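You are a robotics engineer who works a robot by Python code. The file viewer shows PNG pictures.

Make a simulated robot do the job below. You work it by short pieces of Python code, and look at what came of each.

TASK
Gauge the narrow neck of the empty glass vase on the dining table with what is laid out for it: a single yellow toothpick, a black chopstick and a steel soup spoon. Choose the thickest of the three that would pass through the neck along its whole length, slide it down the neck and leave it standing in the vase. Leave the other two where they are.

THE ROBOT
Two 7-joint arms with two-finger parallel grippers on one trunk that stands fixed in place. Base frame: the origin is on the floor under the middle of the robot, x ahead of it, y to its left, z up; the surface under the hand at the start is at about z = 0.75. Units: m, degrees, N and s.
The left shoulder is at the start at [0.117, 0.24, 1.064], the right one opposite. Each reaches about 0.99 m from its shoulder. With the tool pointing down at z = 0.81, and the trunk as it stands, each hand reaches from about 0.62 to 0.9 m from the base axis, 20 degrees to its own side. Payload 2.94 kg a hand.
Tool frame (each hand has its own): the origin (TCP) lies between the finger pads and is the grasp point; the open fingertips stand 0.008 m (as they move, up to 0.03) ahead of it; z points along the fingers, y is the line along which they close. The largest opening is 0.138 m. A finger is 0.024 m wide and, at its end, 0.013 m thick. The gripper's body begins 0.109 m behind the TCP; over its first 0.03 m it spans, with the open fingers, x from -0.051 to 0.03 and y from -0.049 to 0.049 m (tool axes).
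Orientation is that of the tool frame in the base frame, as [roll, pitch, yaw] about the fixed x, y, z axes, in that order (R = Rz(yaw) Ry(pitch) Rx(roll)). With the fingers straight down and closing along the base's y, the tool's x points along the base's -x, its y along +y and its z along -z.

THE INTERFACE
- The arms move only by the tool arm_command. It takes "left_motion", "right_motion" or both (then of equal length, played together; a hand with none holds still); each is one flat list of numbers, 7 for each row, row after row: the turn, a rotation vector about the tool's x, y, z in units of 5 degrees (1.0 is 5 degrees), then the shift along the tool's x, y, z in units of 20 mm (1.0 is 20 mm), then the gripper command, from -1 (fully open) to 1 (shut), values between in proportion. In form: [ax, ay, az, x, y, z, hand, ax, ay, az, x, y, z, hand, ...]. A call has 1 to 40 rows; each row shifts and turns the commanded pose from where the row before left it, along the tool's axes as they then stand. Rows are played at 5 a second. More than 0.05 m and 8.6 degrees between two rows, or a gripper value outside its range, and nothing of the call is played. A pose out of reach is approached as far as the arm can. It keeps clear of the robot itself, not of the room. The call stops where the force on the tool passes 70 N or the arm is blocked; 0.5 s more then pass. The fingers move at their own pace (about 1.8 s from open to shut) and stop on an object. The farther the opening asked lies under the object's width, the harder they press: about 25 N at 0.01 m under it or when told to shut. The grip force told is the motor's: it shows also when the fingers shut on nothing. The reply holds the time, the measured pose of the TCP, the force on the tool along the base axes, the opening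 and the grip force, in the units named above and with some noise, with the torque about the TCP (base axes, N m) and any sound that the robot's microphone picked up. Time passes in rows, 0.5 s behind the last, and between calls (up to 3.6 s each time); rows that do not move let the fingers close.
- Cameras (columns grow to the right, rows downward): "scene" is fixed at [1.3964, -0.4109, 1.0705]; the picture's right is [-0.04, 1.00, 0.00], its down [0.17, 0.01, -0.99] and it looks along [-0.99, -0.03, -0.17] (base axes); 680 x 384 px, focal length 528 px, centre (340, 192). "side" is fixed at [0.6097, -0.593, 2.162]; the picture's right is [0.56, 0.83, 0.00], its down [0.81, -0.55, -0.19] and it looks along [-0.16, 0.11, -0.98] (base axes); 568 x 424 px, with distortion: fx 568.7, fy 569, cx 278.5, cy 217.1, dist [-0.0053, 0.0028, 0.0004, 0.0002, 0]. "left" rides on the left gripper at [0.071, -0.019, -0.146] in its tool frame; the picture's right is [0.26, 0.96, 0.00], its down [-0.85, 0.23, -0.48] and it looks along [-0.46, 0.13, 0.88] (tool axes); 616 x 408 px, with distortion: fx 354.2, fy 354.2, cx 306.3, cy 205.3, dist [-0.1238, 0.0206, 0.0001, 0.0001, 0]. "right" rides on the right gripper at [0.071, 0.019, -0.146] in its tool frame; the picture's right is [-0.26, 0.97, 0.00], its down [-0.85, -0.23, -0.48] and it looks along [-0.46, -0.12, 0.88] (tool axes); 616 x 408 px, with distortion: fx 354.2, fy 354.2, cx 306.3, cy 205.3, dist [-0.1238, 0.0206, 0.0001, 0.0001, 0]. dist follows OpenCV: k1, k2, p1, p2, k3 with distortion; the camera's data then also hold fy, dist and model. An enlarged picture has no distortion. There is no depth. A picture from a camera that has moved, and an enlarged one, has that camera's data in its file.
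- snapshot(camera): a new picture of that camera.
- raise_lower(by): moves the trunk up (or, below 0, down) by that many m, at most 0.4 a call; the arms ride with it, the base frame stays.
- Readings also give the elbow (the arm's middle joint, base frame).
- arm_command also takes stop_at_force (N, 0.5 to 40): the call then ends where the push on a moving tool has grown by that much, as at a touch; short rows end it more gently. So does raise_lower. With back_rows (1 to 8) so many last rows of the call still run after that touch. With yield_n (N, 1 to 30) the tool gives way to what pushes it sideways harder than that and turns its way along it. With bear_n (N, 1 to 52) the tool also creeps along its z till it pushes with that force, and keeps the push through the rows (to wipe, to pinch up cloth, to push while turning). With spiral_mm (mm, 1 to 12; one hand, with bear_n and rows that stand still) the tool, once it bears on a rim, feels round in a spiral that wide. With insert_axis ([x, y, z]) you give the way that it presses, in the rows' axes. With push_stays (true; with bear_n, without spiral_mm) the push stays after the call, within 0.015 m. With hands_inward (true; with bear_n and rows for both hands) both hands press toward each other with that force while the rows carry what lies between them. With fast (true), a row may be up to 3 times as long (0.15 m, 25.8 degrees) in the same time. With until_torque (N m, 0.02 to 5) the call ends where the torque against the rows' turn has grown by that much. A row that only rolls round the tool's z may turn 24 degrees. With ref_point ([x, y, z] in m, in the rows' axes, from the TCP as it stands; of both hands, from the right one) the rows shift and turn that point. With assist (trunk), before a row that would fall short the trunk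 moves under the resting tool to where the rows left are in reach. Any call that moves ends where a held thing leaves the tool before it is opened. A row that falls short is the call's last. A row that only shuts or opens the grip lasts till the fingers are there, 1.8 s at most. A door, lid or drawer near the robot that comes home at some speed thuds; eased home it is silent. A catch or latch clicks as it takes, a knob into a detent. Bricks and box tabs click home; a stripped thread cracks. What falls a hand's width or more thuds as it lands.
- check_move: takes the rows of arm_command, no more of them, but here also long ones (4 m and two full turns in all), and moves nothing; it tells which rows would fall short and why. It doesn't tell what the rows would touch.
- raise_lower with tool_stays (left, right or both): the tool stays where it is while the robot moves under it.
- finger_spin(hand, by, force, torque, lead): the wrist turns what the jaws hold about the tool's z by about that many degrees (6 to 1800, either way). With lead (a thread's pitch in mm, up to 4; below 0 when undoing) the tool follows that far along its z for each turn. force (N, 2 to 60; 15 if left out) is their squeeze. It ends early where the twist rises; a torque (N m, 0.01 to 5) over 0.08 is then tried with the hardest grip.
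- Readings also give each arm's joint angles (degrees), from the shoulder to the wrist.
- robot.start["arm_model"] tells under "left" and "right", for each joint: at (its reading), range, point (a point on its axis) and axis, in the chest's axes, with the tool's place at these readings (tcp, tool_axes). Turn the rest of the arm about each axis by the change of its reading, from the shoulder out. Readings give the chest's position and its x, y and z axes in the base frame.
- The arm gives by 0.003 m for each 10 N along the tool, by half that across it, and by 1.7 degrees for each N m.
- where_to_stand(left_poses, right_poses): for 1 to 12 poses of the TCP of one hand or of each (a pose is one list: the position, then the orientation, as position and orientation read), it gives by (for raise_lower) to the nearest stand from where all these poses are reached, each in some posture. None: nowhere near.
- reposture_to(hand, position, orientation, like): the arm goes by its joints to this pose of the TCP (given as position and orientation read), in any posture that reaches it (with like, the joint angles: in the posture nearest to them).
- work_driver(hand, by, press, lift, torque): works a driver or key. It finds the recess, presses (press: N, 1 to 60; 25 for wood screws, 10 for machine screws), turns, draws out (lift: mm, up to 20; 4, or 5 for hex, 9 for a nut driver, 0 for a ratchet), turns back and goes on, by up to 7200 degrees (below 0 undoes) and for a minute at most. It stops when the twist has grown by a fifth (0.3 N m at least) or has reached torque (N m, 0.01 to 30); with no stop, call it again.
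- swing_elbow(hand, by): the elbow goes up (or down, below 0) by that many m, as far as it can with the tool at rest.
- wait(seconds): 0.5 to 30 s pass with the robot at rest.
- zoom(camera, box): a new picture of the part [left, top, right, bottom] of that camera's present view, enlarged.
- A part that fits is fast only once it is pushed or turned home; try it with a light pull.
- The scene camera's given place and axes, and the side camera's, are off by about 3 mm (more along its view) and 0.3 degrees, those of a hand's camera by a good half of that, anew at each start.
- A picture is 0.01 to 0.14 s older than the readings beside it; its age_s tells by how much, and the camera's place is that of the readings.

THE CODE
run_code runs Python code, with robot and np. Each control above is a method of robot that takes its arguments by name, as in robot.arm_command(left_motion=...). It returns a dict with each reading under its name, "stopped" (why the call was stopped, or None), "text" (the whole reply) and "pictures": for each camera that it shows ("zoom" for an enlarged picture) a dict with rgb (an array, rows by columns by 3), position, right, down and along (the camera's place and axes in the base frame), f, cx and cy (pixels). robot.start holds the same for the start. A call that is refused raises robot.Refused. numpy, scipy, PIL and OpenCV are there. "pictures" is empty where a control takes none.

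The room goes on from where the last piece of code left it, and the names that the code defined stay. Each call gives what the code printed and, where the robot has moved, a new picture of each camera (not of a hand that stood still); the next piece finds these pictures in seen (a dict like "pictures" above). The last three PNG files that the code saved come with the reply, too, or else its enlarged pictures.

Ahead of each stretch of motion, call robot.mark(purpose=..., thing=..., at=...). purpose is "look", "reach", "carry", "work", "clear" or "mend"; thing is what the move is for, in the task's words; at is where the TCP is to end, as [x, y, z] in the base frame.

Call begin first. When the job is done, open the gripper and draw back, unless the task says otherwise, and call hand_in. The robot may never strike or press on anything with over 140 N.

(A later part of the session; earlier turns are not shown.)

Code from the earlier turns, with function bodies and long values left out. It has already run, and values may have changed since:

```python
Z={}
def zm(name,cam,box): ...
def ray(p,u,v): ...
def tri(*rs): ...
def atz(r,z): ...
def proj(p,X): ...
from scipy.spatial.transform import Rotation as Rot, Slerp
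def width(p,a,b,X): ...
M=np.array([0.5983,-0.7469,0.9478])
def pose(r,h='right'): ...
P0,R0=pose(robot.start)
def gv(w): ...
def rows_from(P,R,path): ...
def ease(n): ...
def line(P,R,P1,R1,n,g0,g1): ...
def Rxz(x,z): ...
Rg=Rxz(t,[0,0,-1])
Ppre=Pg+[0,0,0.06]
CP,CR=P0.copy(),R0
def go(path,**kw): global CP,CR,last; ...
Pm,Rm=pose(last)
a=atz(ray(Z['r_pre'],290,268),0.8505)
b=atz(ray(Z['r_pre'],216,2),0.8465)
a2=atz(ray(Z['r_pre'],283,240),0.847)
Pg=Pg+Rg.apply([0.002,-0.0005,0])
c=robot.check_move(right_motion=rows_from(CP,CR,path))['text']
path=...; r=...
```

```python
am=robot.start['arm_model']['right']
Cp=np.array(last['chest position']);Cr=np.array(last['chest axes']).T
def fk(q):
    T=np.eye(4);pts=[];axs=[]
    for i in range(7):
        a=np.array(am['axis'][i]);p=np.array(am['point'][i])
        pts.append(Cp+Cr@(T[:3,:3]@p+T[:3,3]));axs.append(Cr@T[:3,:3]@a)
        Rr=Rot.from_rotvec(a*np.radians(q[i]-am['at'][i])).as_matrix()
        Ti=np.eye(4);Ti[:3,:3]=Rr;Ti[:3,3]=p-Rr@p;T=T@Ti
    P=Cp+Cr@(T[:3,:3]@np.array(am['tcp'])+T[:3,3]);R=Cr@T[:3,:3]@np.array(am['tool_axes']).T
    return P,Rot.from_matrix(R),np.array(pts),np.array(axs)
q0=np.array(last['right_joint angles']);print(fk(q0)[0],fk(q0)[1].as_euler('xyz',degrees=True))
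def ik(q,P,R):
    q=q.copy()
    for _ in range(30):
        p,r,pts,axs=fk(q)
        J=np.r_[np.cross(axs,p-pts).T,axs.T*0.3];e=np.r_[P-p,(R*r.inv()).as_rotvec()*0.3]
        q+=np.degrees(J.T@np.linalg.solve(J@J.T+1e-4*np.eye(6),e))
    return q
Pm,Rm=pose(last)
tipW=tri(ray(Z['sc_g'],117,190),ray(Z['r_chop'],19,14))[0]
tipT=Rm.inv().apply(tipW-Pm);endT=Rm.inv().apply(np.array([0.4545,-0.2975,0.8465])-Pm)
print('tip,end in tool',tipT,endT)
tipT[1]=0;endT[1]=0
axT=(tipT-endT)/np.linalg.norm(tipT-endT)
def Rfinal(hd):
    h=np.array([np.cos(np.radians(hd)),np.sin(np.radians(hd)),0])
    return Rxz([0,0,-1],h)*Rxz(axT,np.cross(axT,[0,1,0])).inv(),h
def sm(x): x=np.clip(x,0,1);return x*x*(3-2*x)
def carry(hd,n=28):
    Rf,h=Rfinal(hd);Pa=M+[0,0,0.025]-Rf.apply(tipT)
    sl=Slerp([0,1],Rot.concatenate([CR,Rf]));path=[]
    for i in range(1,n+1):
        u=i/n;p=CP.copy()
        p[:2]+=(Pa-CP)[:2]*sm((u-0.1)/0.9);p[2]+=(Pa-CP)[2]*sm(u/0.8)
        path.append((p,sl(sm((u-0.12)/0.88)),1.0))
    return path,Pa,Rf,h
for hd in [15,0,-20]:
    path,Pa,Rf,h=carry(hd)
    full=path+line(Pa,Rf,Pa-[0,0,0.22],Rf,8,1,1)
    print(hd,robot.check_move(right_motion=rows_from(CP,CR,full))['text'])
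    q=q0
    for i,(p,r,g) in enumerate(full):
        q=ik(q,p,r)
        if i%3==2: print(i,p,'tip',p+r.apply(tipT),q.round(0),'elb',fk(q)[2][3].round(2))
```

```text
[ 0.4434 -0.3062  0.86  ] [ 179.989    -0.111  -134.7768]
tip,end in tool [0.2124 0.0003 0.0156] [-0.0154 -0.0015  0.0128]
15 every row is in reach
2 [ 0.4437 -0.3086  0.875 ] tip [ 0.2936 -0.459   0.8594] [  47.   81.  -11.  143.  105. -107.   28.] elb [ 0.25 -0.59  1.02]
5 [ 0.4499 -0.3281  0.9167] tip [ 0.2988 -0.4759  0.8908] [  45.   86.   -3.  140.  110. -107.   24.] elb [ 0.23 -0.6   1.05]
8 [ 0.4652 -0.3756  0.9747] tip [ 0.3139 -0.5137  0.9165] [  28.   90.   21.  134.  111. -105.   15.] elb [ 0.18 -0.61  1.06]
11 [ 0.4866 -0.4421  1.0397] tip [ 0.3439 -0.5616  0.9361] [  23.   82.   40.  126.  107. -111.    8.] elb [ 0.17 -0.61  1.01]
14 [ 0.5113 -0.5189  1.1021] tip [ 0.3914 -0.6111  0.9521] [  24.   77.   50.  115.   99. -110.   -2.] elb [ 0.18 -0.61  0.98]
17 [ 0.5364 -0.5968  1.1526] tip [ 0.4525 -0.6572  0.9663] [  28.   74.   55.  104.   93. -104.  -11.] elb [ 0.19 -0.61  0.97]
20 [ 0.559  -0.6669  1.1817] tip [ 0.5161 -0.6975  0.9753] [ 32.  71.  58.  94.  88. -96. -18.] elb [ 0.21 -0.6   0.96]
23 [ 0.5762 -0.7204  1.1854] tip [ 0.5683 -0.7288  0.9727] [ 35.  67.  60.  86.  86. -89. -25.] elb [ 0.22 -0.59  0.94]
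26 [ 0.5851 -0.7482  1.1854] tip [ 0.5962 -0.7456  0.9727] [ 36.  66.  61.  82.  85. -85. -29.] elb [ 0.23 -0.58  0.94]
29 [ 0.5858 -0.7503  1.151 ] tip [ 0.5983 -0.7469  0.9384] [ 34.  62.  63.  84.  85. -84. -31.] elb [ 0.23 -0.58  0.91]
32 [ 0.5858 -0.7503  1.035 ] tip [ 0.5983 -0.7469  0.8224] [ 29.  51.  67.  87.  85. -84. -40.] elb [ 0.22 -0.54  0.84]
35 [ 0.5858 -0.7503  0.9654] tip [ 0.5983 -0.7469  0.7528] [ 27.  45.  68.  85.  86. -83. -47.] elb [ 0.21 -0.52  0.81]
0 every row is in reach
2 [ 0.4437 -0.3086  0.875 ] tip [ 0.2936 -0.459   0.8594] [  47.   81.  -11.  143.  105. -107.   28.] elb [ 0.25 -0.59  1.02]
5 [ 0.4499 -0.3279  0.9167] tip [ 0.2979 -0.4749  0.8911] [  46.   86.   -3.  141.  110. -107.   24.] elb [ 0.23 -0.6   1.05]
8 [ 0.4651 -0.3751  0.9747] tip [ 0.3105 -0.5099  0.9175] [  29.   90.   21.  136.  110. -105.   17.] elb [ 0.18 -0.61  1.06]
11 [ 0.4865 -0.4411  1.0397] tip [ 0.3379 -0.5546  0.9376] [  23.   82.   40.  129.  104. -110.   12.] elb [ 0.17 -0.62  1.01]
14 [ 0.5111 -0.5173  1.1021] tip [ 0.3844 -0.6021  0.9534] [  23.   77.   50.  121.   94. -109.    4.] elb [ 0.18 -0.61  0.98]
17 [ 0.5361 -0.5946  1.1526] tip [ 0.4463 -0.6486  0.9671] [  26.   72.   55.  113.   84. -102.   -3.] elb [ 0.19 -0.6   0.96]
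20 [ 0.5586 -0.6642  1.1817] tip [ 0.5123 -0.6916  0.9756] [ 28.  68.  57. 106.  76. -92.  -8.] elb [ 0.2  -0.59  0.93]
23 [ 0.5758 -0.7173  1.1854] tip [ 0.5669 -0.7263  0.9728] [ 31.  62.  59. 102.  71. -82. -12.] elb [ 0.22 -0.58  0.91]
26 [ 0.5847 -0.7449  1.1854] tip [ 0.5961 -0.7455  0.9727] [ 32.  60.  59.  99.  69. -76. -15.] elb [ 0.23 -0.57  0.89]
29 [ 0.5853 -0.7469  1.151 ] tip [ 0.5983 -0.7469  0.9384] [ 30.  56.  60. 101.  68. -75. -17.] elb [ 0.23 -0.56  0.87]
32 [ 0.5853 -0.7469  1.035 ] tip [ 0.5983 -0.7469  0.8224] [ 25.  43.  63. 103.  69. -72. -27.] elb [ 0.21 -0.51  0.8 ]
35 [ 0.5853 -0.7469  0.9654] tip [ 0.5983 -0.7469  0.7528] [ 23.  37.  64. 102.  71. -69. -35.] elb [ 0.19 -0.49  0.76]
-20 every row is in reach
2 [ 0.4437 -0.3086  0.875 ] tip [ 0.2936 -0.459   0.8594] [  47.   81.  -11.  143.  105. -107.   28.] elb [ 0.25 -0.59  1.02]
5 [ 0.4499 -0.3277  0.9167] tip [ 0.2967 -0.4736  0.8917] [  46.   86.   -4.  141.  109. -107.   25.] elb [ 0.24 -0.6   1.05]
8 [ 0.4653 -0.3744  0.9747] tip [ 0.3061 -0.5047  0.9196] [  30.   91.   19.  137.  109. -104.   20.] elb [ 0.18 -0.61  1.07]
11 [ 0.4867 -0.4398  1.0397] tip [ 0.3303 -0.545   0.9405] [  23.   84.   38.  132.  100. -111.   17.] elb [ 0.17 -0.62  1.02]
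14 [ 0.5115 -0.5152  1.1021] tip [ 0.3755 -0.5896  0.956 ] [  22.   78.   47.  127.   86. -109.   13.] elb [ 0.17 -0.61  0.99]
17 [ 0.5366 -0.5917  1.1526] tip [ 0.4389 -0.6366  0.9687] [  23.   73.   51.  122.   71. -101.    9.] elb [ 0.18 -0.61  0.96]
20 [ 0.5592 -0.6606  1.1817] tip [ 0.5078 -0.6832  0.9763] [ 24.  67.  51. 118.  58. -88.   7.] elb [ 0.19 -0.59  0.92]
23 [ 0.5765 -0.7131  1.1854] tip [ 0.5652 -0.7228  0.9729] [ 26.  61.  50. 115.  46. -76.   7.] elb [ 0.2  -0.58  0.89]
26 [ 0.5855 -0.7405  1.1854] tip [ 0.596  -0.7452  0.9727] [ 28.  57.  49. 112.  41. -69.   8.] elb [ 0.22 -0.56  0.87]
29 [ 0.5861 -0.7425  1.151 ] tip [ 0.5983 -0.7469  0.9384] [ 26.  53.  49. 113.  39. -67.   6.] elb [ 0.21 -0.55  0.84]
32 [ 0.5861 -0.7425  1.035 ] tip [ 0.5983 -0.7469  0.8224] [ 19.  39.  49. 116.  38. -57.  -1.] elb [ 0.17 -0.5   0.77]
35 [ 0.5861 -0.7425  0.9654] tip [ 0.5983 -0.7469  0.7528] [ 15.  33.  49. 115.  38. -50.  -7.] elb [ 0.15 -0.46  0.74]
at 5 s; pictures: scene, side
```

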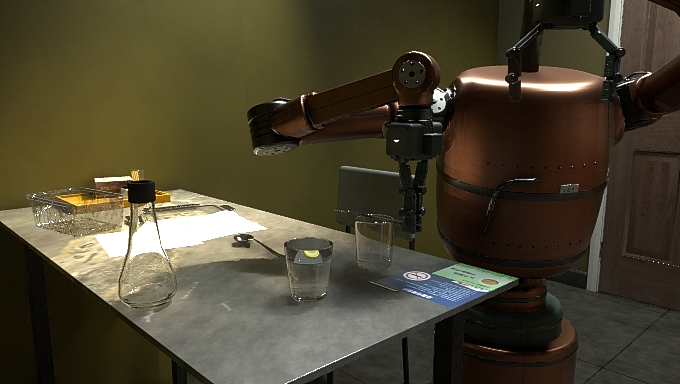

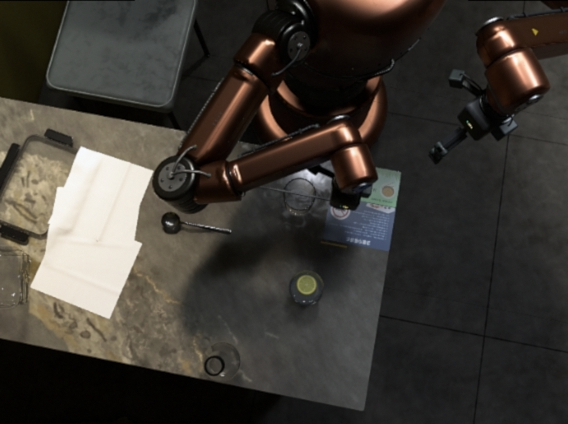

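```python
q=np.array(robot.start['right_joint angles'])
for p,r,g in line(P0,R0,Ppre,Rg,22,0,0): q=ik(q,p,r)
print(q.round(1))
for p,r,g in line(Ppre,Rg,Pg,Rg,10,0,0): q=ik(q,p,r)
print(q.round(1),q0)
Cp0=Cp.copy()
for up in [0.2,0.25]:
  Cp=Cp0+[0,0,up]
  for hd in [25,10,0]:
    Rf,h=Rfinal(hd);Pa=M+[0,0,0.025]-Rf.apply(tipT)
    full=line(CP+[0,0,up],CR,Pa,Rf,24,1,1)+line(Pa,Rf,Pa-[0,0,0.22],Rf,8,1,1)+line(Pa-[0,0,0.22],Rf,Pa-[0,0,0.17]-h*0.1,Rf,4,1,1)
    q=q0;print(up,hd)
    for i,(p,r,g) in enumerate(full):
        q=ik(q,p,r)
        if i%4==3: print(i,p,'tip',p+r.apply(tipT),q.round(0),'elb',fk(q)[2][3].round(2))
Cp=Cp0
```

```text
[ -1.1 132.8  27.  135.8 127.  -67.4   8. ]
[ -9.2 135.   24.5 139.4 118.5 -57.3  11.2] [  45.3   79.9  -12.   143.8  102.5 -106.8   27.5]
0.2 25
3 [ 0.4542 -0.3414  1.0684] tip [ 0.3038 -0.4869  1.0286] [ 29.  87.   3. 143. 100. -98.  19.] elb [ 0.19 -0.61  1.23]
7 [ 0.4807 -0.4236  1.0918] tip [ 0.3396 -0.5501  0.9944] [  3.  74.  35. 136.  94. -96.   1.] elb [ 0.11 -0.61  1.15]
11 [ 0.5151 -0.5304  1.1222] tip [ 0.4069 -0.6204  0.9622] [  2.  61.  49. 122.  92. -92. -19.] elb [ 0.09 -0.59  1.07]
15 [ 0.5495 -0.6373  1.1526] tip [ 0.4931 -0.6822  0.9522] [  8.  55.  56. 101.  97. -86. -36.] elb [ 0.12 -0.57  1.04]
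19 [ 0.576  -0.7195  1.176 ] tip [ 0.5675 -0.7282  0.9634] [ 18.  56.  60.  81. 101. -84. -48.] elb [ 0.16 -0.57  1.05]
23 [ 0.5866 -0.7524  1.1854] tip [ 0.5983 -0.7469  0.9728] [ 22.  57.  61.  70. 103. -84. -54.] elb [ 0.18 -0.57  1.07]
27 [ 0.5866 -0.7524  1.0754] tip [ 0.5983 -0.7469  0.8628] [ 21.  51.  61.  64. 102. -85. -67.] elb [ 0.18 -0.55  1.03]
31 [ 0.5866 -0.7524  0.9654] tip [ 0.5983 -0.7469  0.7528] [ 24.  50.  60.  46. 101. -88. -84.] elb [ 0.2  -0.54  1.03]
35 [ 0.4959 -0.7946  1.0154] tip [ 0.5077 -0.7892  0.8028] [ 15.  55.  68.  49. 106. -94. -79.] elb [ 0.14 -0.57  1.04]
0.2 10
3 [ 0.4541 -0.3411  1.0684] tip [ 0.3017 -0.4847  1.0291] [ 29.  87.   3. 143. 100. -98.  20.] elb [ 0.19 -0.61  1.23]
7 [ 0.4804 -0.4227  1.0918] tip [ 0.3338 -0.5436  0.9955] [  3.  74.  35. 139.  90. -96.   6.] elb [ 0.11 -0.61  1.15]
11 [ 0.5146 -0.5288  1.1222] tip [ 0.3996 -0.6116  0.9631] [ -1.  59.  49. 129.  84. -89. -11.] elb [ 0.08 -0.58  1.07]
15 [ 0.5487 -0.6349  1.1526] tip [ 0.4879 -0.6754  0.9526] [  5.  51.  56. 113.  85. -79. -25.] elb [ 0.09 -0.55  1.02]
19 [ 0.575  -0.7165  1.176 ] tip [ 0.5658 -0.7257  0.9634] [ 13.  48.  60.  99.  88. -71. -36.] elb [ 0.13 -0.54  1.01]
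23 [ 0.5855 -0.7492  1.1854] tip [ 0.5983 -0.7469  0.9728] [ 16.  48.  61.  92.  90. -68. -40.] elb [ 0.16 -0.54  1.01]
27 [ 0.5855 -0.7492  1.0754] tip [ 0.5983 -0.7469  0.8628] [ 15.  40.  61.  87.  92. -68. -54.] elb [ 0.15 -0.51  0.97]
31 [ 0.5855 -0.7492  0.9654] tip [ 0.5983 -0.7469  0.7528] [ 16.  36.  62.  75.  95. -69. -70.] elb [ 0.15 -0.48  0.95]
35 [ 0.4871 -0.7665  1.0154] tip [ 0.4998 -0.7643  0.8028] [  7.  36.  70.  85. 100. -75. -63.] elb [ 0.09 -0.49  0.95]
0.2 0
3 [ 0.4541 -0.341   1.0684] tip [ 0.3004 -0.4832  1.0296] [ 30.  87.   2. 144.  99. -98.  21.] elb [ 0.2  -0.61  1.23]
7 [ 0.4804 -0.4222  1.0918] tip [ 0.3301 -0.5392  0.9965] [  3.  75.  34. 141.  88. -96.   9.] elb [ 0.11 -0.61  1.15]
11 [ 0.5145 -0.5277  1.1222] tip [ 0.395  -0.6055  0.964 ] [ -2.  58.  48. 133.  78. -88.  -6.] elb [ 0.07 -0.58  1.06]
15 [ 0.5486 -0.6332  1.1526] tip [ 0.4847 -0.6705  0.9529] [  3.  48.  54. 120.  75. -74. -17.] elb [ 0.08 -0.54  1.01]
19 [ 0.5748 -0.7144  1.176 ] tip [ 0.5648 -0.724   0.9635] [ 10.  44.  57. 108.  75. -63. -26.] elb [ 0.12 -0.53  0.99]
23 [ 0.5853 -0.7469  1.1854] tip [ 0.5983 -0.7469  0.9728] [ 14.  43.  58. 103.  77. -59. -29.] elb [ 0.14 -0.52  0.98]
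27 [ 0.5853 -0.7469  1.0754] tip [ 0.5983 -0.7469  0.8628] [ 12.  35.  58.  98.  81. -56. -44.] elb [ 0.13 -0.48  0.94]
31 [ 0.5853 -0.7469  0.9654] tip [ 0.5983 -0.7469  0.7528] [ 13.  29.  58.  88.  88. -55. -62.] elb [ 0.13 -0.45  0.92]
35 [ 0.4853 -0.7469  1.0154] tip [ 0.4983 -0.7469  0.8028] [  2.  28.  66. 101.  92. -60. -54.] elb [ 0.06 -0.45  0.92]
0.25 25
3 [ 0.4542 -0.3414  1.1147] tip [ 0.3038 -0.4869  1.0749] [ 28.  86.   3. 143. 100. -98.  19.] elb [ 0.19 -0.61  1.28]
7 [ 0.4807 -0.4236  1.1288] tip [ 0.3396 -0.5501  1.0315] [  2.  74.  34. 137.  92. -95.   1.] elb [ 0.11 -0.61  1.2 ]
11 [ 0.5151 -0.5304  1.1472] tip [ 0.4069 -0.6204  0.9872] [ -1.  59.  48. 123.  91. -89. -21.] elb [ 0.07 -0.58  1.12]
15 [ 0.5495 -0.6373  1.1656] tip [ 0.4931 -0.6822  0.9652] [  6.  53.  54. 101.  96. -84. -39.] elb [ 0.1  -0.56  1.08]
19 [ 0.576  -0.7195  1.1797] tip [ 0.5675 -0.7282  0.9671] [ 15.  53.  58.  79. 102. -82. -53.] elb [ 0.15 -0.56  1.08]
23 [ 0.5866 -0.7524  1.1854] tip [ 0.5983 -0.7469  0.9728] [ 20.  55.  60.  68. 104. -83. -60.] elb [ 0.18 -0.56  1.1 ]
27 [ 0.5866 -0.7524  1.0754] tip [ 0.5983 -0.7469  0.8628] [ 21.  50.  59.  57. 104. -85. -74.] elb [ 0.18 -0.55  1.08]
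31 [ 0.5866 -0.7524  0.9654] tip [ 0.5983 -0.7469  0.7528] [  32.   57.   65.   20.   91.  -92. -100.] elb [ 0.23 -0.56  1.13]
35 [ 0.4959 -0.7946  1.0154] tip [ 0.5077 -0.7892  0.8028] [  28.   70.   66.    4.   94. -100. -105.] elb [ 0.19 -0.6   1.2 ]
0.25 10
3 [ 0.4541 -0.3411  1.1147] tip [ 0.3017 -0.4847  1.0754] [ 29.  86.   2. 143.  99. -98.  20.] elb [ 0.19 -0.61  1.28]
7 [ 0.4804 -0.4227  1.1288] tip [ 0.3338 -0.5436  1.0325] [  1.  74.  33. 140.  88. -95.   5.] elb [ 0.11 -0.61  1.2 ]
11 [ 0.5146 -0.5288  1.1472] tip [ 0.3996 -0.6116  0.9881] [ -3.  57.  47. 129.  82. -86. -13.] elb [ 0.06 -0.58  1.11]
15 [ 0.5487 -0.6349  1.1656] tip [ 0.4879 -0.6754  0.9655] [  2.  48.  54. 113.  84. -75. -29.] elb [ 0.08 -0.54  1.06]
19 [ 0.575  -0.7165  1.1797] tip [ 0.5658 -0.7257  0.9671] [ 10.  45.  58.  98.  89. -68. -41.] elb [ 0.12 -0.53  1.04]
23 [ 0.5855 -0.7492  1.1854] tip [ 0.5983 -0.7469  0.9728] [ 14.  45.  60.  90.  92. -66. -46.] elb [ 0.14 -0.53  1.04]
27 [ 0.5855 -0.7492  1.0754] tip [ 0.5983 -0.7469  0.8628] [ 14.  38.  60.  82.  95. -67. -61.] elb [ 0.14 -0.5   1.01]
31 [ 0.5855 -0.7492  0.9654] tip [ 0.5983 -0.7469  0.7528] [ 17.  36.  61.  67.  98. -69. -79.] elb [ 0.16 -0.48  1.  ]
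35 [ 0.4871 -0.7665  1.0154] tip [ 0.4998 -0.7643  0.8028] [  6.  35.  68.  79. 102. -74. -70.] elb [ 0.09 -0.49  1.  ]
0.25 0
3 [ 0.4541 -0.341   1.1147] tip [ 0.3004 -0.4832  1.0759] [ 29.  87.   2. 144.  98. -98.  21.] elb [ 0.19 -0.61  1.28]
7 [ 0.4804 -0.4222  1.1288] tip [ 0.3301 -0.5392  1.0335] [  1.  74.  33. 141.  86. -95.   9.] elb [ 0.11 -0.61  1.2 ]
11 [ 0.5145 -0.5277  1.1472] tip [ 0.395  -0.6055  0.989 ] [ -4.  57.  46. 133.  76. -85.  -7.] elb [ 0.06 -0.57  1.1 ]
15 [ 0.5486 -0.6332  1.1656] tip [ 0.4847 -0.6705  0.9659] [  0.  46.  52. 120.  74. -70. -20.] elb [ 0.06 -0.53  1.05]
19 [ 0.5748 -0.7144  1.1797] tip [ 0.5648 -0.724   0.9672] [  8.  41.  55. 107.  77. -59. -30.] elb [ 0.1  -0.51  1.02]
23 [ 0.5853 -0.7469  1.1854] tip [ 0.5983 -0.7469  0.9728] [ 11.  40.  57. 101.  80. -55. -35.] elb [ 0.13 -0.51  1.02]
27 [ 0.5853 -0.7469  1.0754] tip [ 0.5983 -0.7469  0.8628] [ 11.  33.  56.  94.  86. -54. -52.] elb [ 0.12 -0.47  0.99]
31 [ 0.5853 -0.7469  0.9654] tip [ 0.5983 -0.7469  0.7528] [ 13.  29.  58.  81.  93. -55. -71.] elb [ 0.13 -0.45  0.97]
35 [ 0.4853 -0.7469  1.0154] tip [ 0.4983 -0.7469  0.8028] [  2.  26.  64.  95.  96. -59. -62.] elb [ 0.05 -0.44  0.97]
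at 5 s; pictures: none, as the robot has not moved
```

```python
Rf,h=Rfinal(12);Pa=M+[0,0,0.025]-Rf.apply(tipT)
robot.mark(purpose='carry',thing='black chopstick',at=[float(x) for x in Pa])
r=robot.raise_lower(by=0.2);last=r;print(r['text'])
CP,CR=pose(r)
zm('sc_l','scene',[320,40,470,160]);zm('sc_l2','scene',[335,190,445,300])
```

```text
clock: 8.4
left_position: [0.5057, -0.0746, 1.2782]
left_orientation: [179.9, -0.2, -179.9]
left_wrist_force: [0.3, -1.1, -0.3]
left_moment: [0.01, 0.01, -0.01]
left_gripper_width: 0.1381
left_grip_force: 0.1
left_joint angles: [107.0, 26.4, -49.1, 88.2, 106.9, -115.1, 91.7]
left_elbow: [0.4179, 0.2374, 1.3818]
right_position: [0.4427, -0.3083, 1.0584]
right_orientation: [-179.9, 0.2, -134.7]
right_wrist_force: [0.1, 0.3, 0.0]
right_moment: [0.01, 0.01, -0.03]
right_gripper_width: 0.006
right_grip_force: 23.9
right_joint angles: [51.1, 78.0, -30.3, 135.1, 98.4, -102.8, 22.5]
right_elbow: [0.224, -0.5806, 1.2346]
trunk travel left (down, up): [-0.414, 0.32]
chest position: [0.0192, -0.0002, 1.2417]
chest axes: [[0.9987, 0.0001, -0.0513], [0.0, 1.0, 0.0004], [0.0513, -0.0004, 0.9987]]
sc_l (384, 680, 3) {'position': array([ 1.3964, -0.4109,  1.0705]), 'right': array([-0.0352,  0.9994,  0.    ]), 'down': array([ 0.1684,  0.0059, -0.9857]), 'along': array([-0.9851, -0.0347, -0.1685]), 'f': 1688.1, 'cx': 164.0, 'cy': 486.4, 'age_s': 0.028}
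sc_l2 (384, 680, 3) {'position': array([ 1.3964, -0.4109,  1.0705]), 'right': array([-0.0352,  0.9994,  0.    ]), 'down': array([ 0.1684,  0.0059, -0.9857]), 'along': array([-0.9851, -0.0347, -0.1685]), 'f': 1841.5, 'cx': 165.5, 'cy': 7.0, 'age_s': 0.028}
at 8 s; pictures: scene, right, left, side, sc_l.png, sc_l2.png
```

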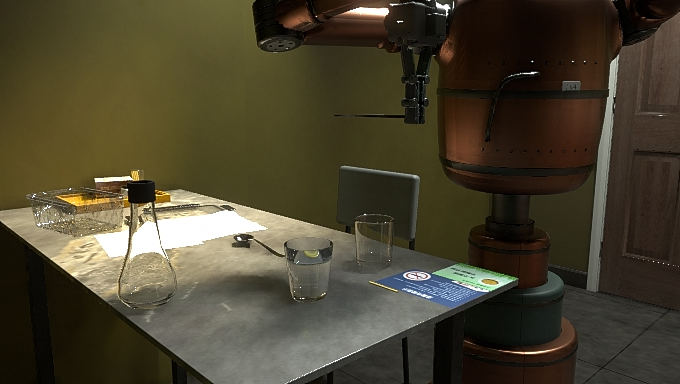

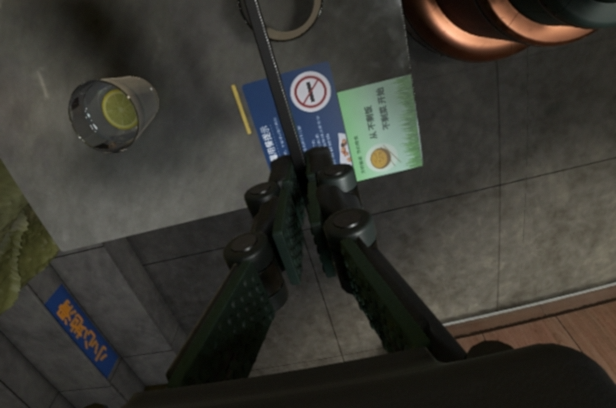

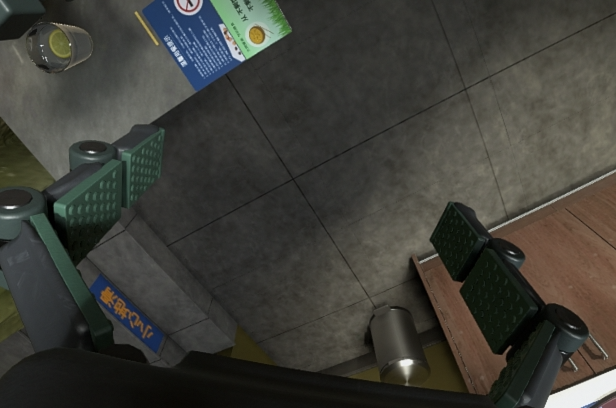

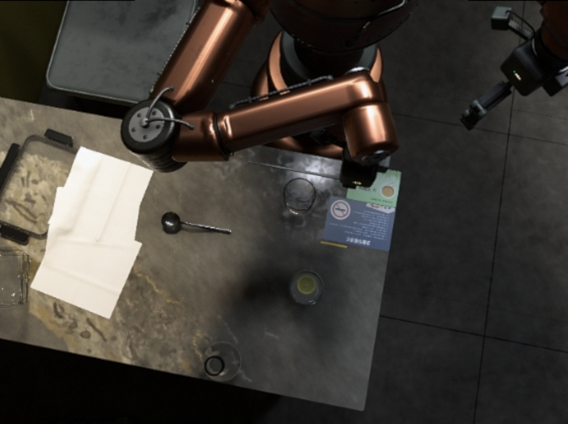

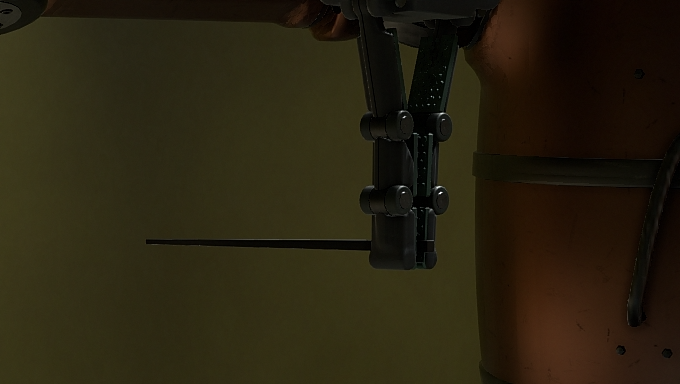

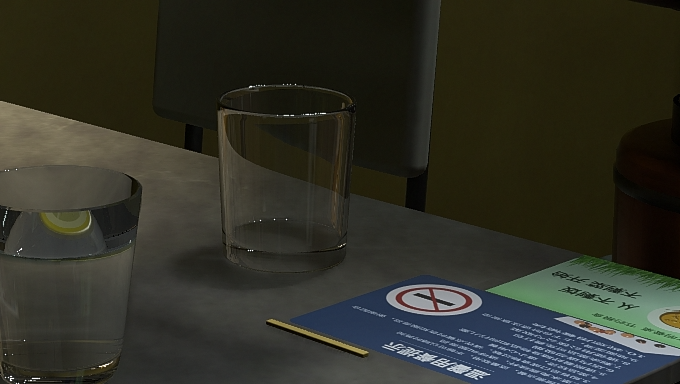

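```python
print('tip predicted',proj(Z['sc_l'],CP+CR.apply(tipT)),'seen (146,242)')
sl=Slerp([0,1],Rot.concatenate([CR,Rf]));n=22;path=[]
for i in range(1,n+1):
    u=i/n;p=CP.copy();p[:2]+=(Pa-CP)[:2]*sm(u);p[2]+=(Pa-CP)[2]*sm(u/0.75)
    path.append((p,sl(sm(u)),1.0))
for p,r_,g in path[1::2]: print(p+r_.apply(tipT))
full=path+line(Pa,Rf,Pa-[0,0,0.225],Rf,8,1,1)+line(Pa-[0,0,0.225],Rf,Pa-[0,0,0.17]-h*0.1,Rf,4,1,1)
c=robot.check_move(right_motion=rows_from(CP,CR,full))['text'];print(c)
if 'every row' in c:
    robot.mark(purpose='carry',thing='black chopstick',at=[float(x) for x in Pa])
    r=go(path)
    zm('sc_a','scene',[60,10,220,210]);zm('sc_a2','scene',[95,140,195,210]);zm('si_a','side',[165,325,260,400])
```

```text
tip predicted [149.3022 242.3969] seen (146,242)
[ 0.2957 -0.4676  1.0397]
[ 0.3036 -0.4897  1.033 ]
[ 0.319  -0.521   1.0226]
[ 0.3441 -0.557   1.0102]
[ 0.3795 -0.5944  0.9981]
[ 0.4236 -0.631   0.9887]
[ 0.4723 -0.6656  0.9825]
[ 0.52   -0.6966  0.9776]
[ 0.5604 -0.7225  0.9731]
[ 0.5881 -0.7403  0.9725]
[ 0.5983 -0.7469  0.9728]
every row is in reach
stopped None | aim [ 0.5856 -0.7496  1.1854] [[-0.012, -0.208, 0.978], [-0.003, 0.978, 0.208], [-1.0, 0.0, -0.012]]
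clock 14.4
right_position [0.5846, -0.7486, 1.1856]
right_orientation [-169.7, 89.2, -157.7]
right_wrist_force [-0.7, 0.3, -0.1]
right_moment [-0.02, -0.02, 0.02]
right_gripper_width 0.006
right_grip_force 23.4
right_joint angles [11.6, 53.2, 48.4, 83.7, 95.1, -61.0, -44.4]
right_elbow [0.1122, -0.5598, 1.0412]
chest position [0.0184, -0.0007, 1.2435]
sc_a (384, 680, 3) {'position': array([ 1.3964, -0.4109,  1.0705]), 'right': array([-0.0352,  0.9994,  0.    ]), 'down': array([ 0.1684,  0.0059, -0.9857]), 'along': array([-0.9851, -0.0347, -0.1685]), 'f': 1012.8, 'cx': 652.8, 'cy': 349.4, 'age_s': 0.053}
sc_a2 (384, 680, 3) {'position': array([ 1.3964, -0.4109,  1.0705]), 'right': array([-0.0352,  0.9994,  0.    ]), 'down': array([ 0.1684,  0.0059, -0.9857]), 'along': array([-0.9851, -0.0347, -0.1685]), 'f': 2893.8, 'cx': 1409.7, 'cy': 285.3, 'age_s': 0.053}
si_a (421, 568, 3) {'position': array([ 0.6097, -0.593 ,  2.162 ]), 'right': array([0.5591, 0.8291, 0.    ]), 'down': array([ 0.8136, -0.5487, -0.1924]), 'along': array([-0.1595,  0.1076, -0.9813]), 'f': 3194.0, 'cx': 654.9, 'cy': -605.8, 'age_s': 0.043}
at 14 s; pictures: scene, right, side, sc_a.png, sc_a2.png, si_a.png
```

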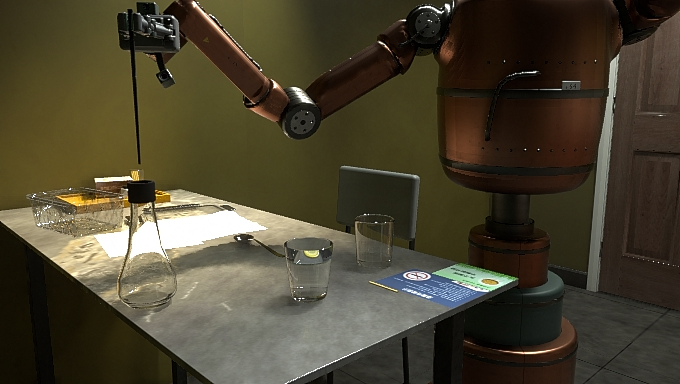

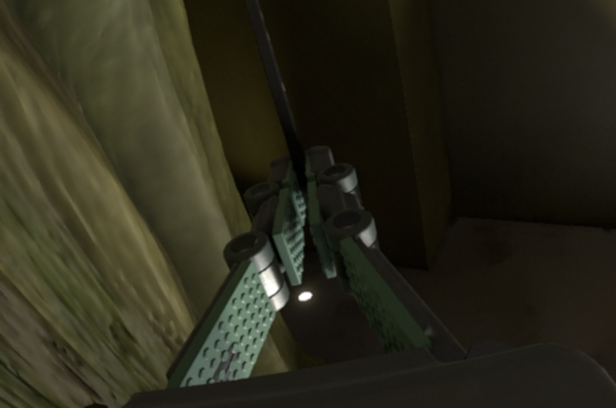

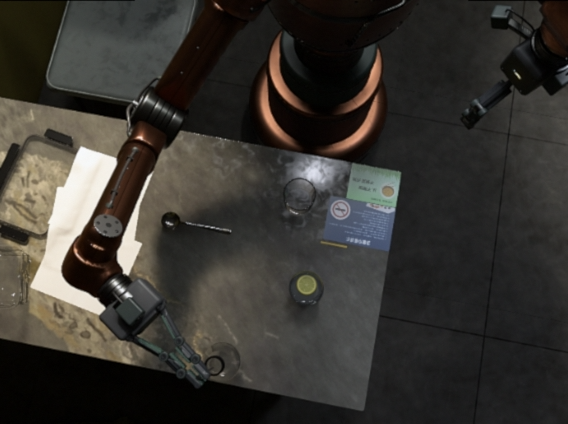

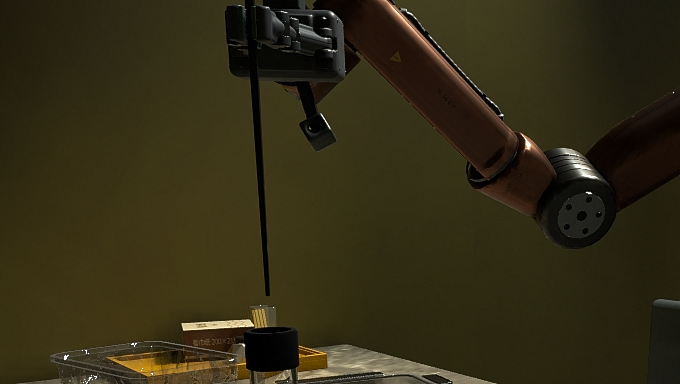

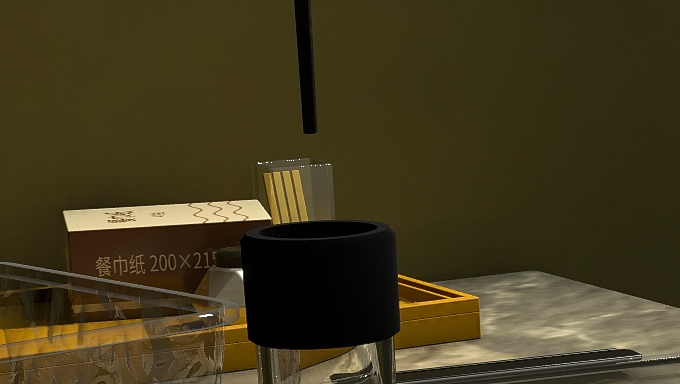

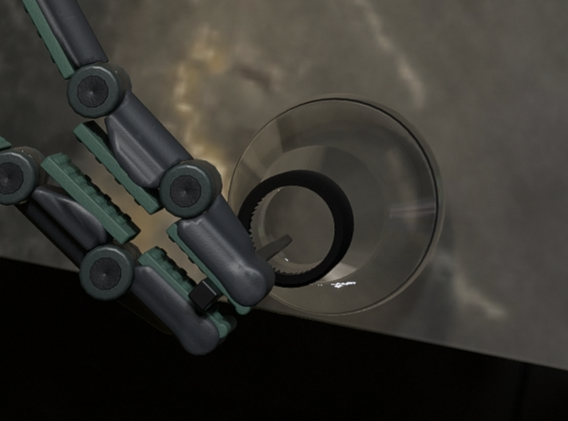

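```python
tp=tri(ray(Z['sc_a2'],310,132),ray(Z['si_a'],287,240));print('tip',tp)
mo=tri(ray(Z['sc_a2'],318.5,231),ray(Z['si_a'],293,229));print('mouth',mo)
en=atz(ray(Z['si_a'],203,297),1.2005);print('end',en)
Pm,Rm=pose(last);print(Pm+Rm.apply(tipT),Pm+Rm.apply(endT))
zm('sc_b','scene',[100,260,195,315])
for z in [0.75,0.755,0.76,0.765,0.77]: print(z,proj(Z['sc_b'],[0.5983,-0.747,z]))
```

```text
tip (array([ 0.6003, -0.7468,  0.976 ]), [0.0008011151159556779, 0.0008011151159558098])
mouth (array([ 0.5981, -0.7468,  0.9476]), [0.001102358033605199, 0.001102358033605219])
end [ 0.6017 -0.746   1.2005]
[ 0.5971 -0.7465  0.973 ] [ 0.5973 -0.7459  1.2008]
sc_b (384, 680, 3) {'position': array([ 1.3964, -0.4109,  1.0705]), 'right': array([-0.0352,  0.9994,  0.    ]), 'down': array([ 0.1684,  0.0059, -0.9857]), 'along': array([-0.9851, -0.0347, -0.1685]), 'f': 3683.0, 'cx': 1684.0, 'cy': -474.8, 'age_s': 0.053}
0.75 [353.234  301.3971]
0.755 [351.9165 280.8365]
0.76 [350.5965 260.2352]
0.765 [349.2739 239.593 ]
0.77 [347.9486 218.9098]
at 14 s; pictures: sc_b.png
```

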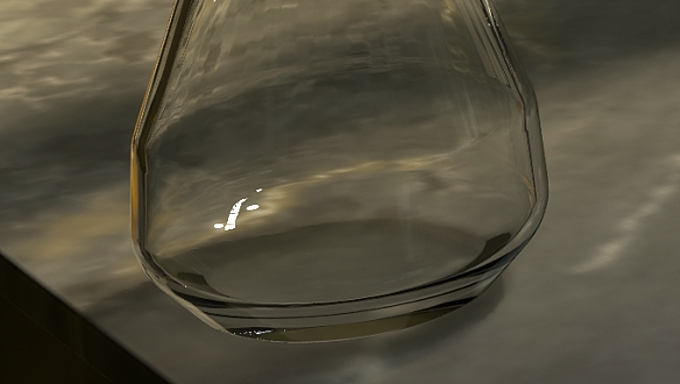

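```python
Pb=Pa+[-0.002,0,-0.197]
robot.mark(purpose='carry',thing='black chopstick',at=[float(x) for x in Pb-[0,0,0.02]])
n=16;path=[]
for i in range(1,n+1):
    u=i/n;p=CP.copy();p[:2]+=(Pb-CP)[:2]*sm(u/0.2);p[2]+=(Pb-CP)[2]*sm(u);path.append((p,Rf,1.0))
r=go(path)
if not r['stopped'] and np.linalg.norm(r['right_wrist_force'])<2.5:
    r=go([(Pb-[0,0,0.002*i],Rf,1.0) for i in range(1,14)],stop_at_force=2.0)
    print(r['text'])
zm('sc_c','scene',[85,140,215,320]);zm('sc_c2','scene',[95,140,195,210]);zm('sc_c3','scene',[100,260,195,315])
```

```text
stopped None | aim [ 0.5836 -0.7496  0.9884] [[-0.012, -0.208, 0.978], [-0.003, 0.978, 0.208], [-1.0, 0.0, -0.012]]
clock 18.2
right_position [0.5824, -0.7479, 0.9895]
right_orientation [-168.9, 89.1, -157.0]
right_wrist_force [0.7, 0.3, 0.2]
right_moment [0.0, 0.01, 0.02]
right_gripper_width 0.006
right_grip_force 23.7
right_joint angles [11.8, 41.3, 49.9, 69.2, 99.2, -63.7, -70.6]
right_elbow [0.1199, -0.511, 0.9817]
chest position [0.0184, -0.0008, 1.2435]
stopped stopped in row 13 (right hand): the force on the tool changed by as much as was asked; the commanded pose now lies on the row's line, as far along as the tool got | aim [ 0.5836 -0.7496  0.9624] [[-0.012, -0.208, 0.978], [-0.003, 0.978, 0.208], [-1.0, 0.0, -0.012]]
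clock 21.4
right_position [0.5814, -0.7497, 0.9681]
right_orientation [-171.4, 89.1, -159.5]
right_wrist_force [-0.2, 0.1, 0.2]
right_moment [0.0, 0.03, 0.0]
right_gripper_width 0.006
right_grip_force 24.2
right_joint angles [12.7, 41.0, 50.4, 65.3, 99.8, -64.8, -74.5]
right_elbow [0.1232, -0.5068, 0.9819]
chest position [0.0184, -0.0007, 1.2435]
clock: 21.4
left_position: [0.5053, -0.0748, 1.28]
left_orientation: [179.9, -0.1, -179.9]
left_wrist_force: [0.7, 0.2, 0.3]
left_moment: [-0.01, 0.01, 0.02]
left_gripper_width: 0.1381
left_grip_force: 0.0
left_joint angles: [106.9, 26.4, -49.2, 88.3, 106.9, -115.0, 91.7]
left_elbow: [0.418, 0.2402, 1.381]
right_position: [0.5814, -0.7497, 0.9681]
right_orientation: [-171.4, 89.1, -159.5]
right_wrist_force: [-0.2, 0.1, 0.2]
right_moment: [0.0, 0.03, 0.0]
right_gripper_width: 0.006
right_grip_force: 24.2
right_joint angles: [12.7, 41.0, 50.4, 65.3, 99.8, -64.8, -74.5]
right_elbow: [0.1232, -0.5068, 0.9819]
right joints allow a turn about the tool's z of: [270.0, -90.0]
trunk travel left (down, up): [-0.413, 0.321]
chest position: [0.0184, -0.0007, 1.2435]
chest axes: [[0.9987, 0.0, -0.0502], [0.0, 1.0, 0.0004], [0.0502, -0.0004, 0.9987]]
stopped in row 13 (right hand): the force on the tool changed by as much as was asked; the commanded pose now lies on the row's line, as far along as the tool got
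sc_c (384, 680, 3) {'position': array([ 1.3964, -0.4109,  1.0705]), 'right': array([-0.0352,  0.9994,  0.    ]), 'down': array([ 0.1684,  0.0059, -0.9857]), 'along': array([-0.9851, -0.0347, -0.1685]), 'f': 1125.4, 'cx': 725.3, 'cy': 110.9, 'age_s': 0.044}
sc_c2 (384, 680, 3) {'position': array([ 1.3964, -0.4109,  1.0705]), 'right': array([-0.0352,  0.9994,  0.    ]), 'down': array([ 0.1684,  0.0059, -0.9857]), 'along': array([-0.9851, -0.0347, -0.1685]), 'f': 2893.8, 'cx': 1409.7, 'cy': 285.3, 'age_s': 0.044}
sc_c3 (384, 680, 3) {'position': array([ 1.3964, -0.4109,  1.0705]), 'right': array([-0.0352,  0.9994,  0.    ]), 'down': array([ 0.1684,  0.0059, -0.9857]), 'along': array([-0.9851, -0.0347, -0.1685]), 'f': 3683.0, 'cx': 1684.0, 'cy': -474.8, 'age_s': 0.044}
at 21 s; pictures: scene, right, side, sc_c.png, sc_c2.png, sc_c3.png
```

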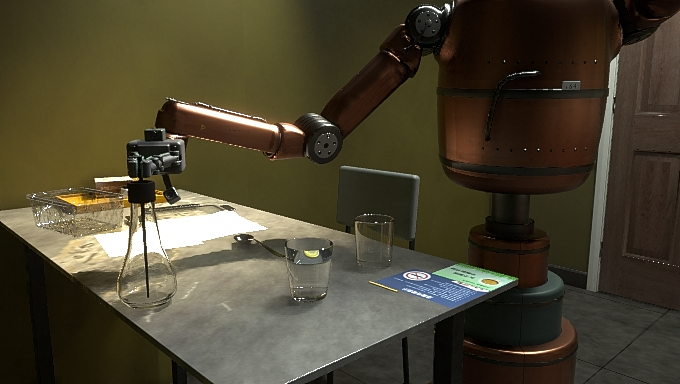

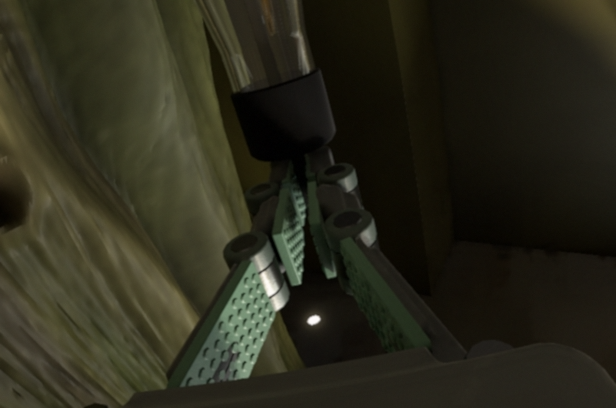

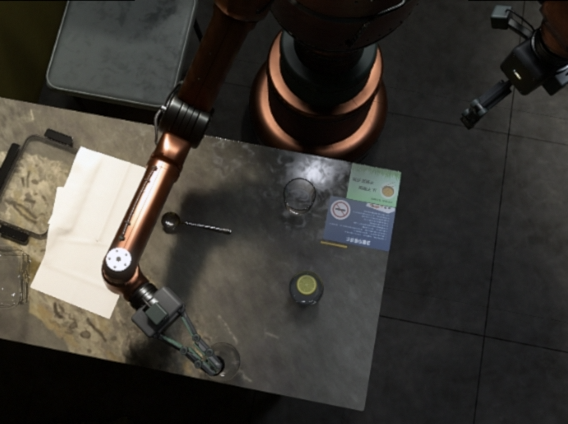

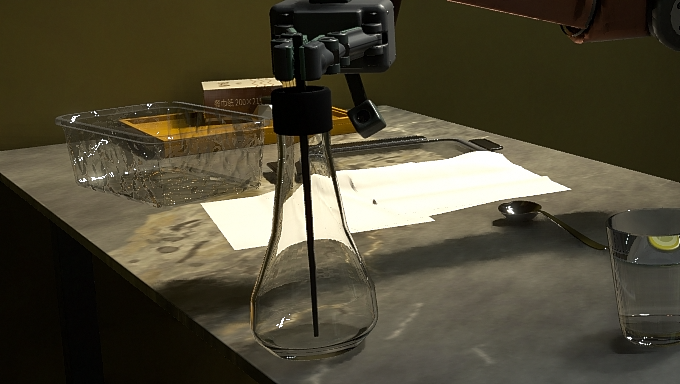

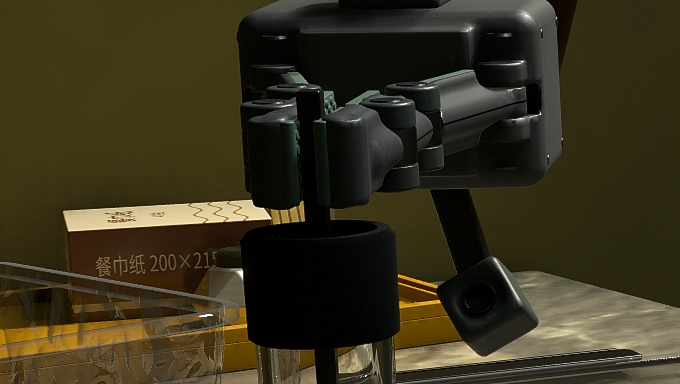

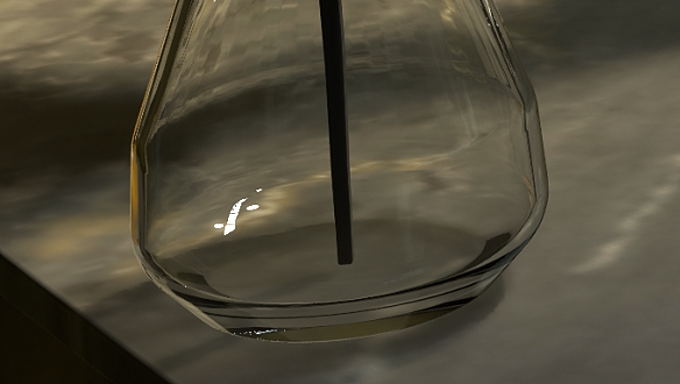

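```python
Pc=CP-h*0.10+[0,0,0.07]
robot.mark(purpose='clear',thing='black chopstick',at=[float(x) for x in Pc])
path=[(CP.copy(),CR,gv(w)) for w in (0.014,0.028,0.043,0.058)]+line(CP,CR,Pc,CR,9,gv(0.06),-1)
c=robot.check_move(right_motion=rows_from(CP,CR,path))['text'];print(c)
if 'every row' in c:
    r=go(path);print(r['text'])
    zm('sc_e','scene',[85,140,215,320]);zm('si_e','side',[190,330,260,390]);zm('sc_e3','scene',[100,260,195,315])
```

```text
every row is in reach
stopped None | aim [ 0.4836 -0.7705  1.0381] [[-0.015, -0.206, 0.978], [-0.006, 0.979, 0.206], [-1.0, -0.002, -0.016]]
clock 25.2
right_position [0.4836, -0.7701, 1.0376]
right_orientation [-179.9, 89.1, -168.1]
right_wrist_force [-0.1, -0.7, -0.7]
right_moment [-0.03, 0.0, 0.0]
right_gripper_width 0.1377
right_grip_force 0.1
right_joint angles [0.8, 42.4, 58.5, 80.0, 103.5, -68.6, -62.9]
right_elbow [0.0469, -0.5217, 0.982]
chest position [0.0185, -0.0008, 1.2435]
clock: 25.2
left_position: [0.5054, -0.0749, 1.28]
left_orientation: [179.9, -0.1, -179.9]
left_wrist_force: [-0.4, -0.1, -0.6]
left_moment: [0.0, 0.02, -0.02]
left_gripper_width: 0.1381
left_grip_force: 0.0
left_joint angles: [106.9, 26.4, -49.2, 88.3, 106.9, -115.0, 91.7]
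left_elbow: [0.4161, 0.2386, 1.3834]
right_position: [0.4836, -0.7701, 1.0376]
right_orientation: [-179.9, 89.1, -168.1]
right_wrist_force: [-0.1, -0.7, -0.7]
right_moment: [-0.03, 0.0, 0.0]
right_gripper_width: 0.1377
right_grip_force: 0.1
right_joint angles: [0.8, 42.4, 58.5, 80.0, 103.5, -68.6, -62.9]
right_elbow: [0.0469, -0.5217, 0.982]
right joints allow a turn about the tool's z of: [260.0, -110.0]
trunk travel left (down, up): [-0.413, 0.321]
chest position: [0.0185, -0.0008, 1.2435]
chest axes: [[0.9987, 0.0001, -0.0503], [0.0, 1.0, 0.0005], [0.0503, -0.0005, 0.9987]]
sc_e (384, 680, 3) {'position': array([ 1.3964, -0.4109,  1.0705]), 'right': array([-0.0352,  0.9994,  0.    ]), 'down': array([ 0.1684,  0.0059, -0.9857]), 'along': array([-0.9851, -0.0347, -0.1685]), 'f': 1125.4, 'cx': 725.3, 'cy': 110.9, 'age_s': 0.047}
si_e (421, 568, 3) {'position': array([ 0.6097, -0.593 ,  2.162 ]), 'right': array([0.5591, 0.8291, 0.    ]), 'down': array([ 0.8136, -0.5487, -0.1924]), 'along': array([-0.1595,  0.1076, -0.9813]), 'f': 3991.4, 'cx': 659.7, 'cy': -792.3, 'age_s': 0.037}
sc_e3 (384, 680, 3) {'position': array([ 1.3964, -0.4109,  1.0705]), 'right': array([-0.0352,  0.9994,  0.    ]), 'down': array([ 0.1684,  0.0059, -0.9857]), 'along': array([-0.9851, -0.0347, -0.1685]), 'f': 3683.0, 'cx': 1684.0, 'cy': -474.8, 'age_s': 0.047}
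at 25 s; pictures: scene, right, side, sc_e.png, si_e.png, sc_e3.png
```

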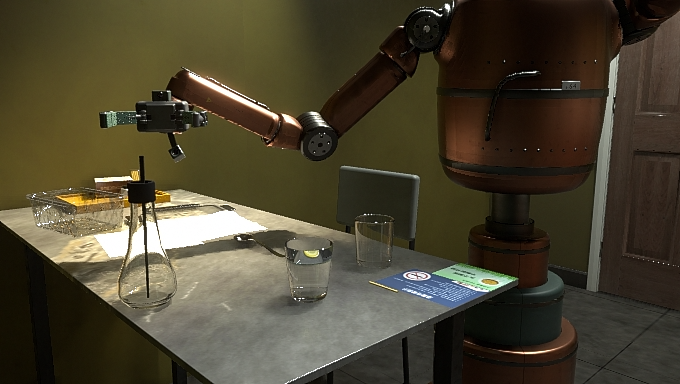

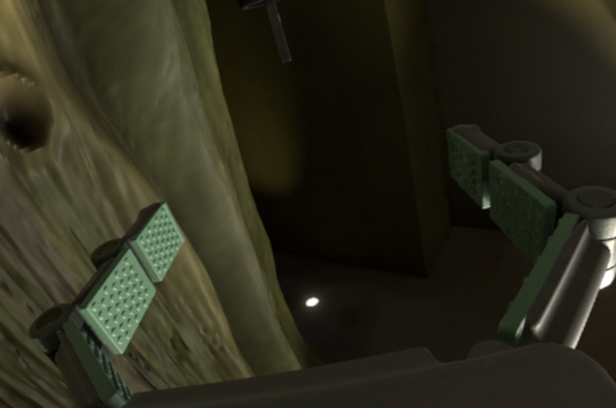

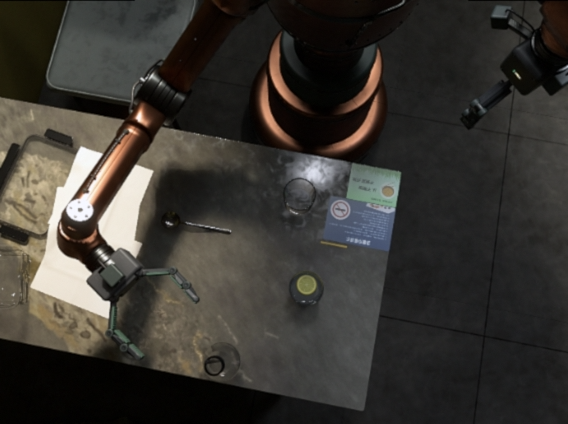

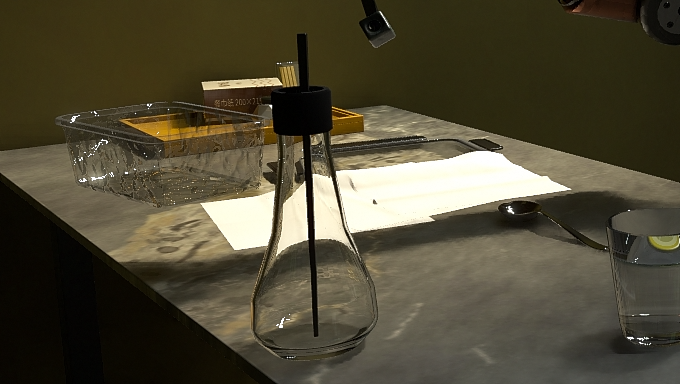

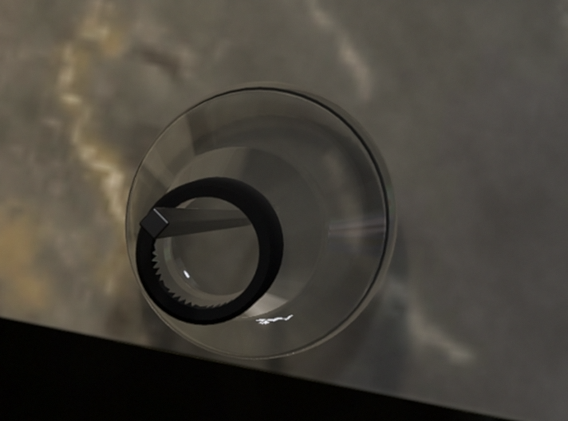

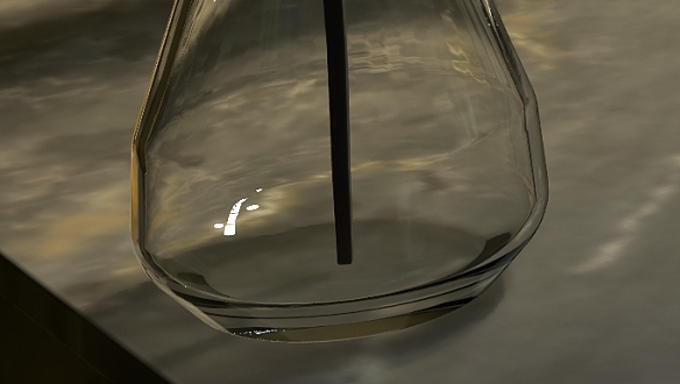

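Request:
hand_in()

```text
Handed in.
```

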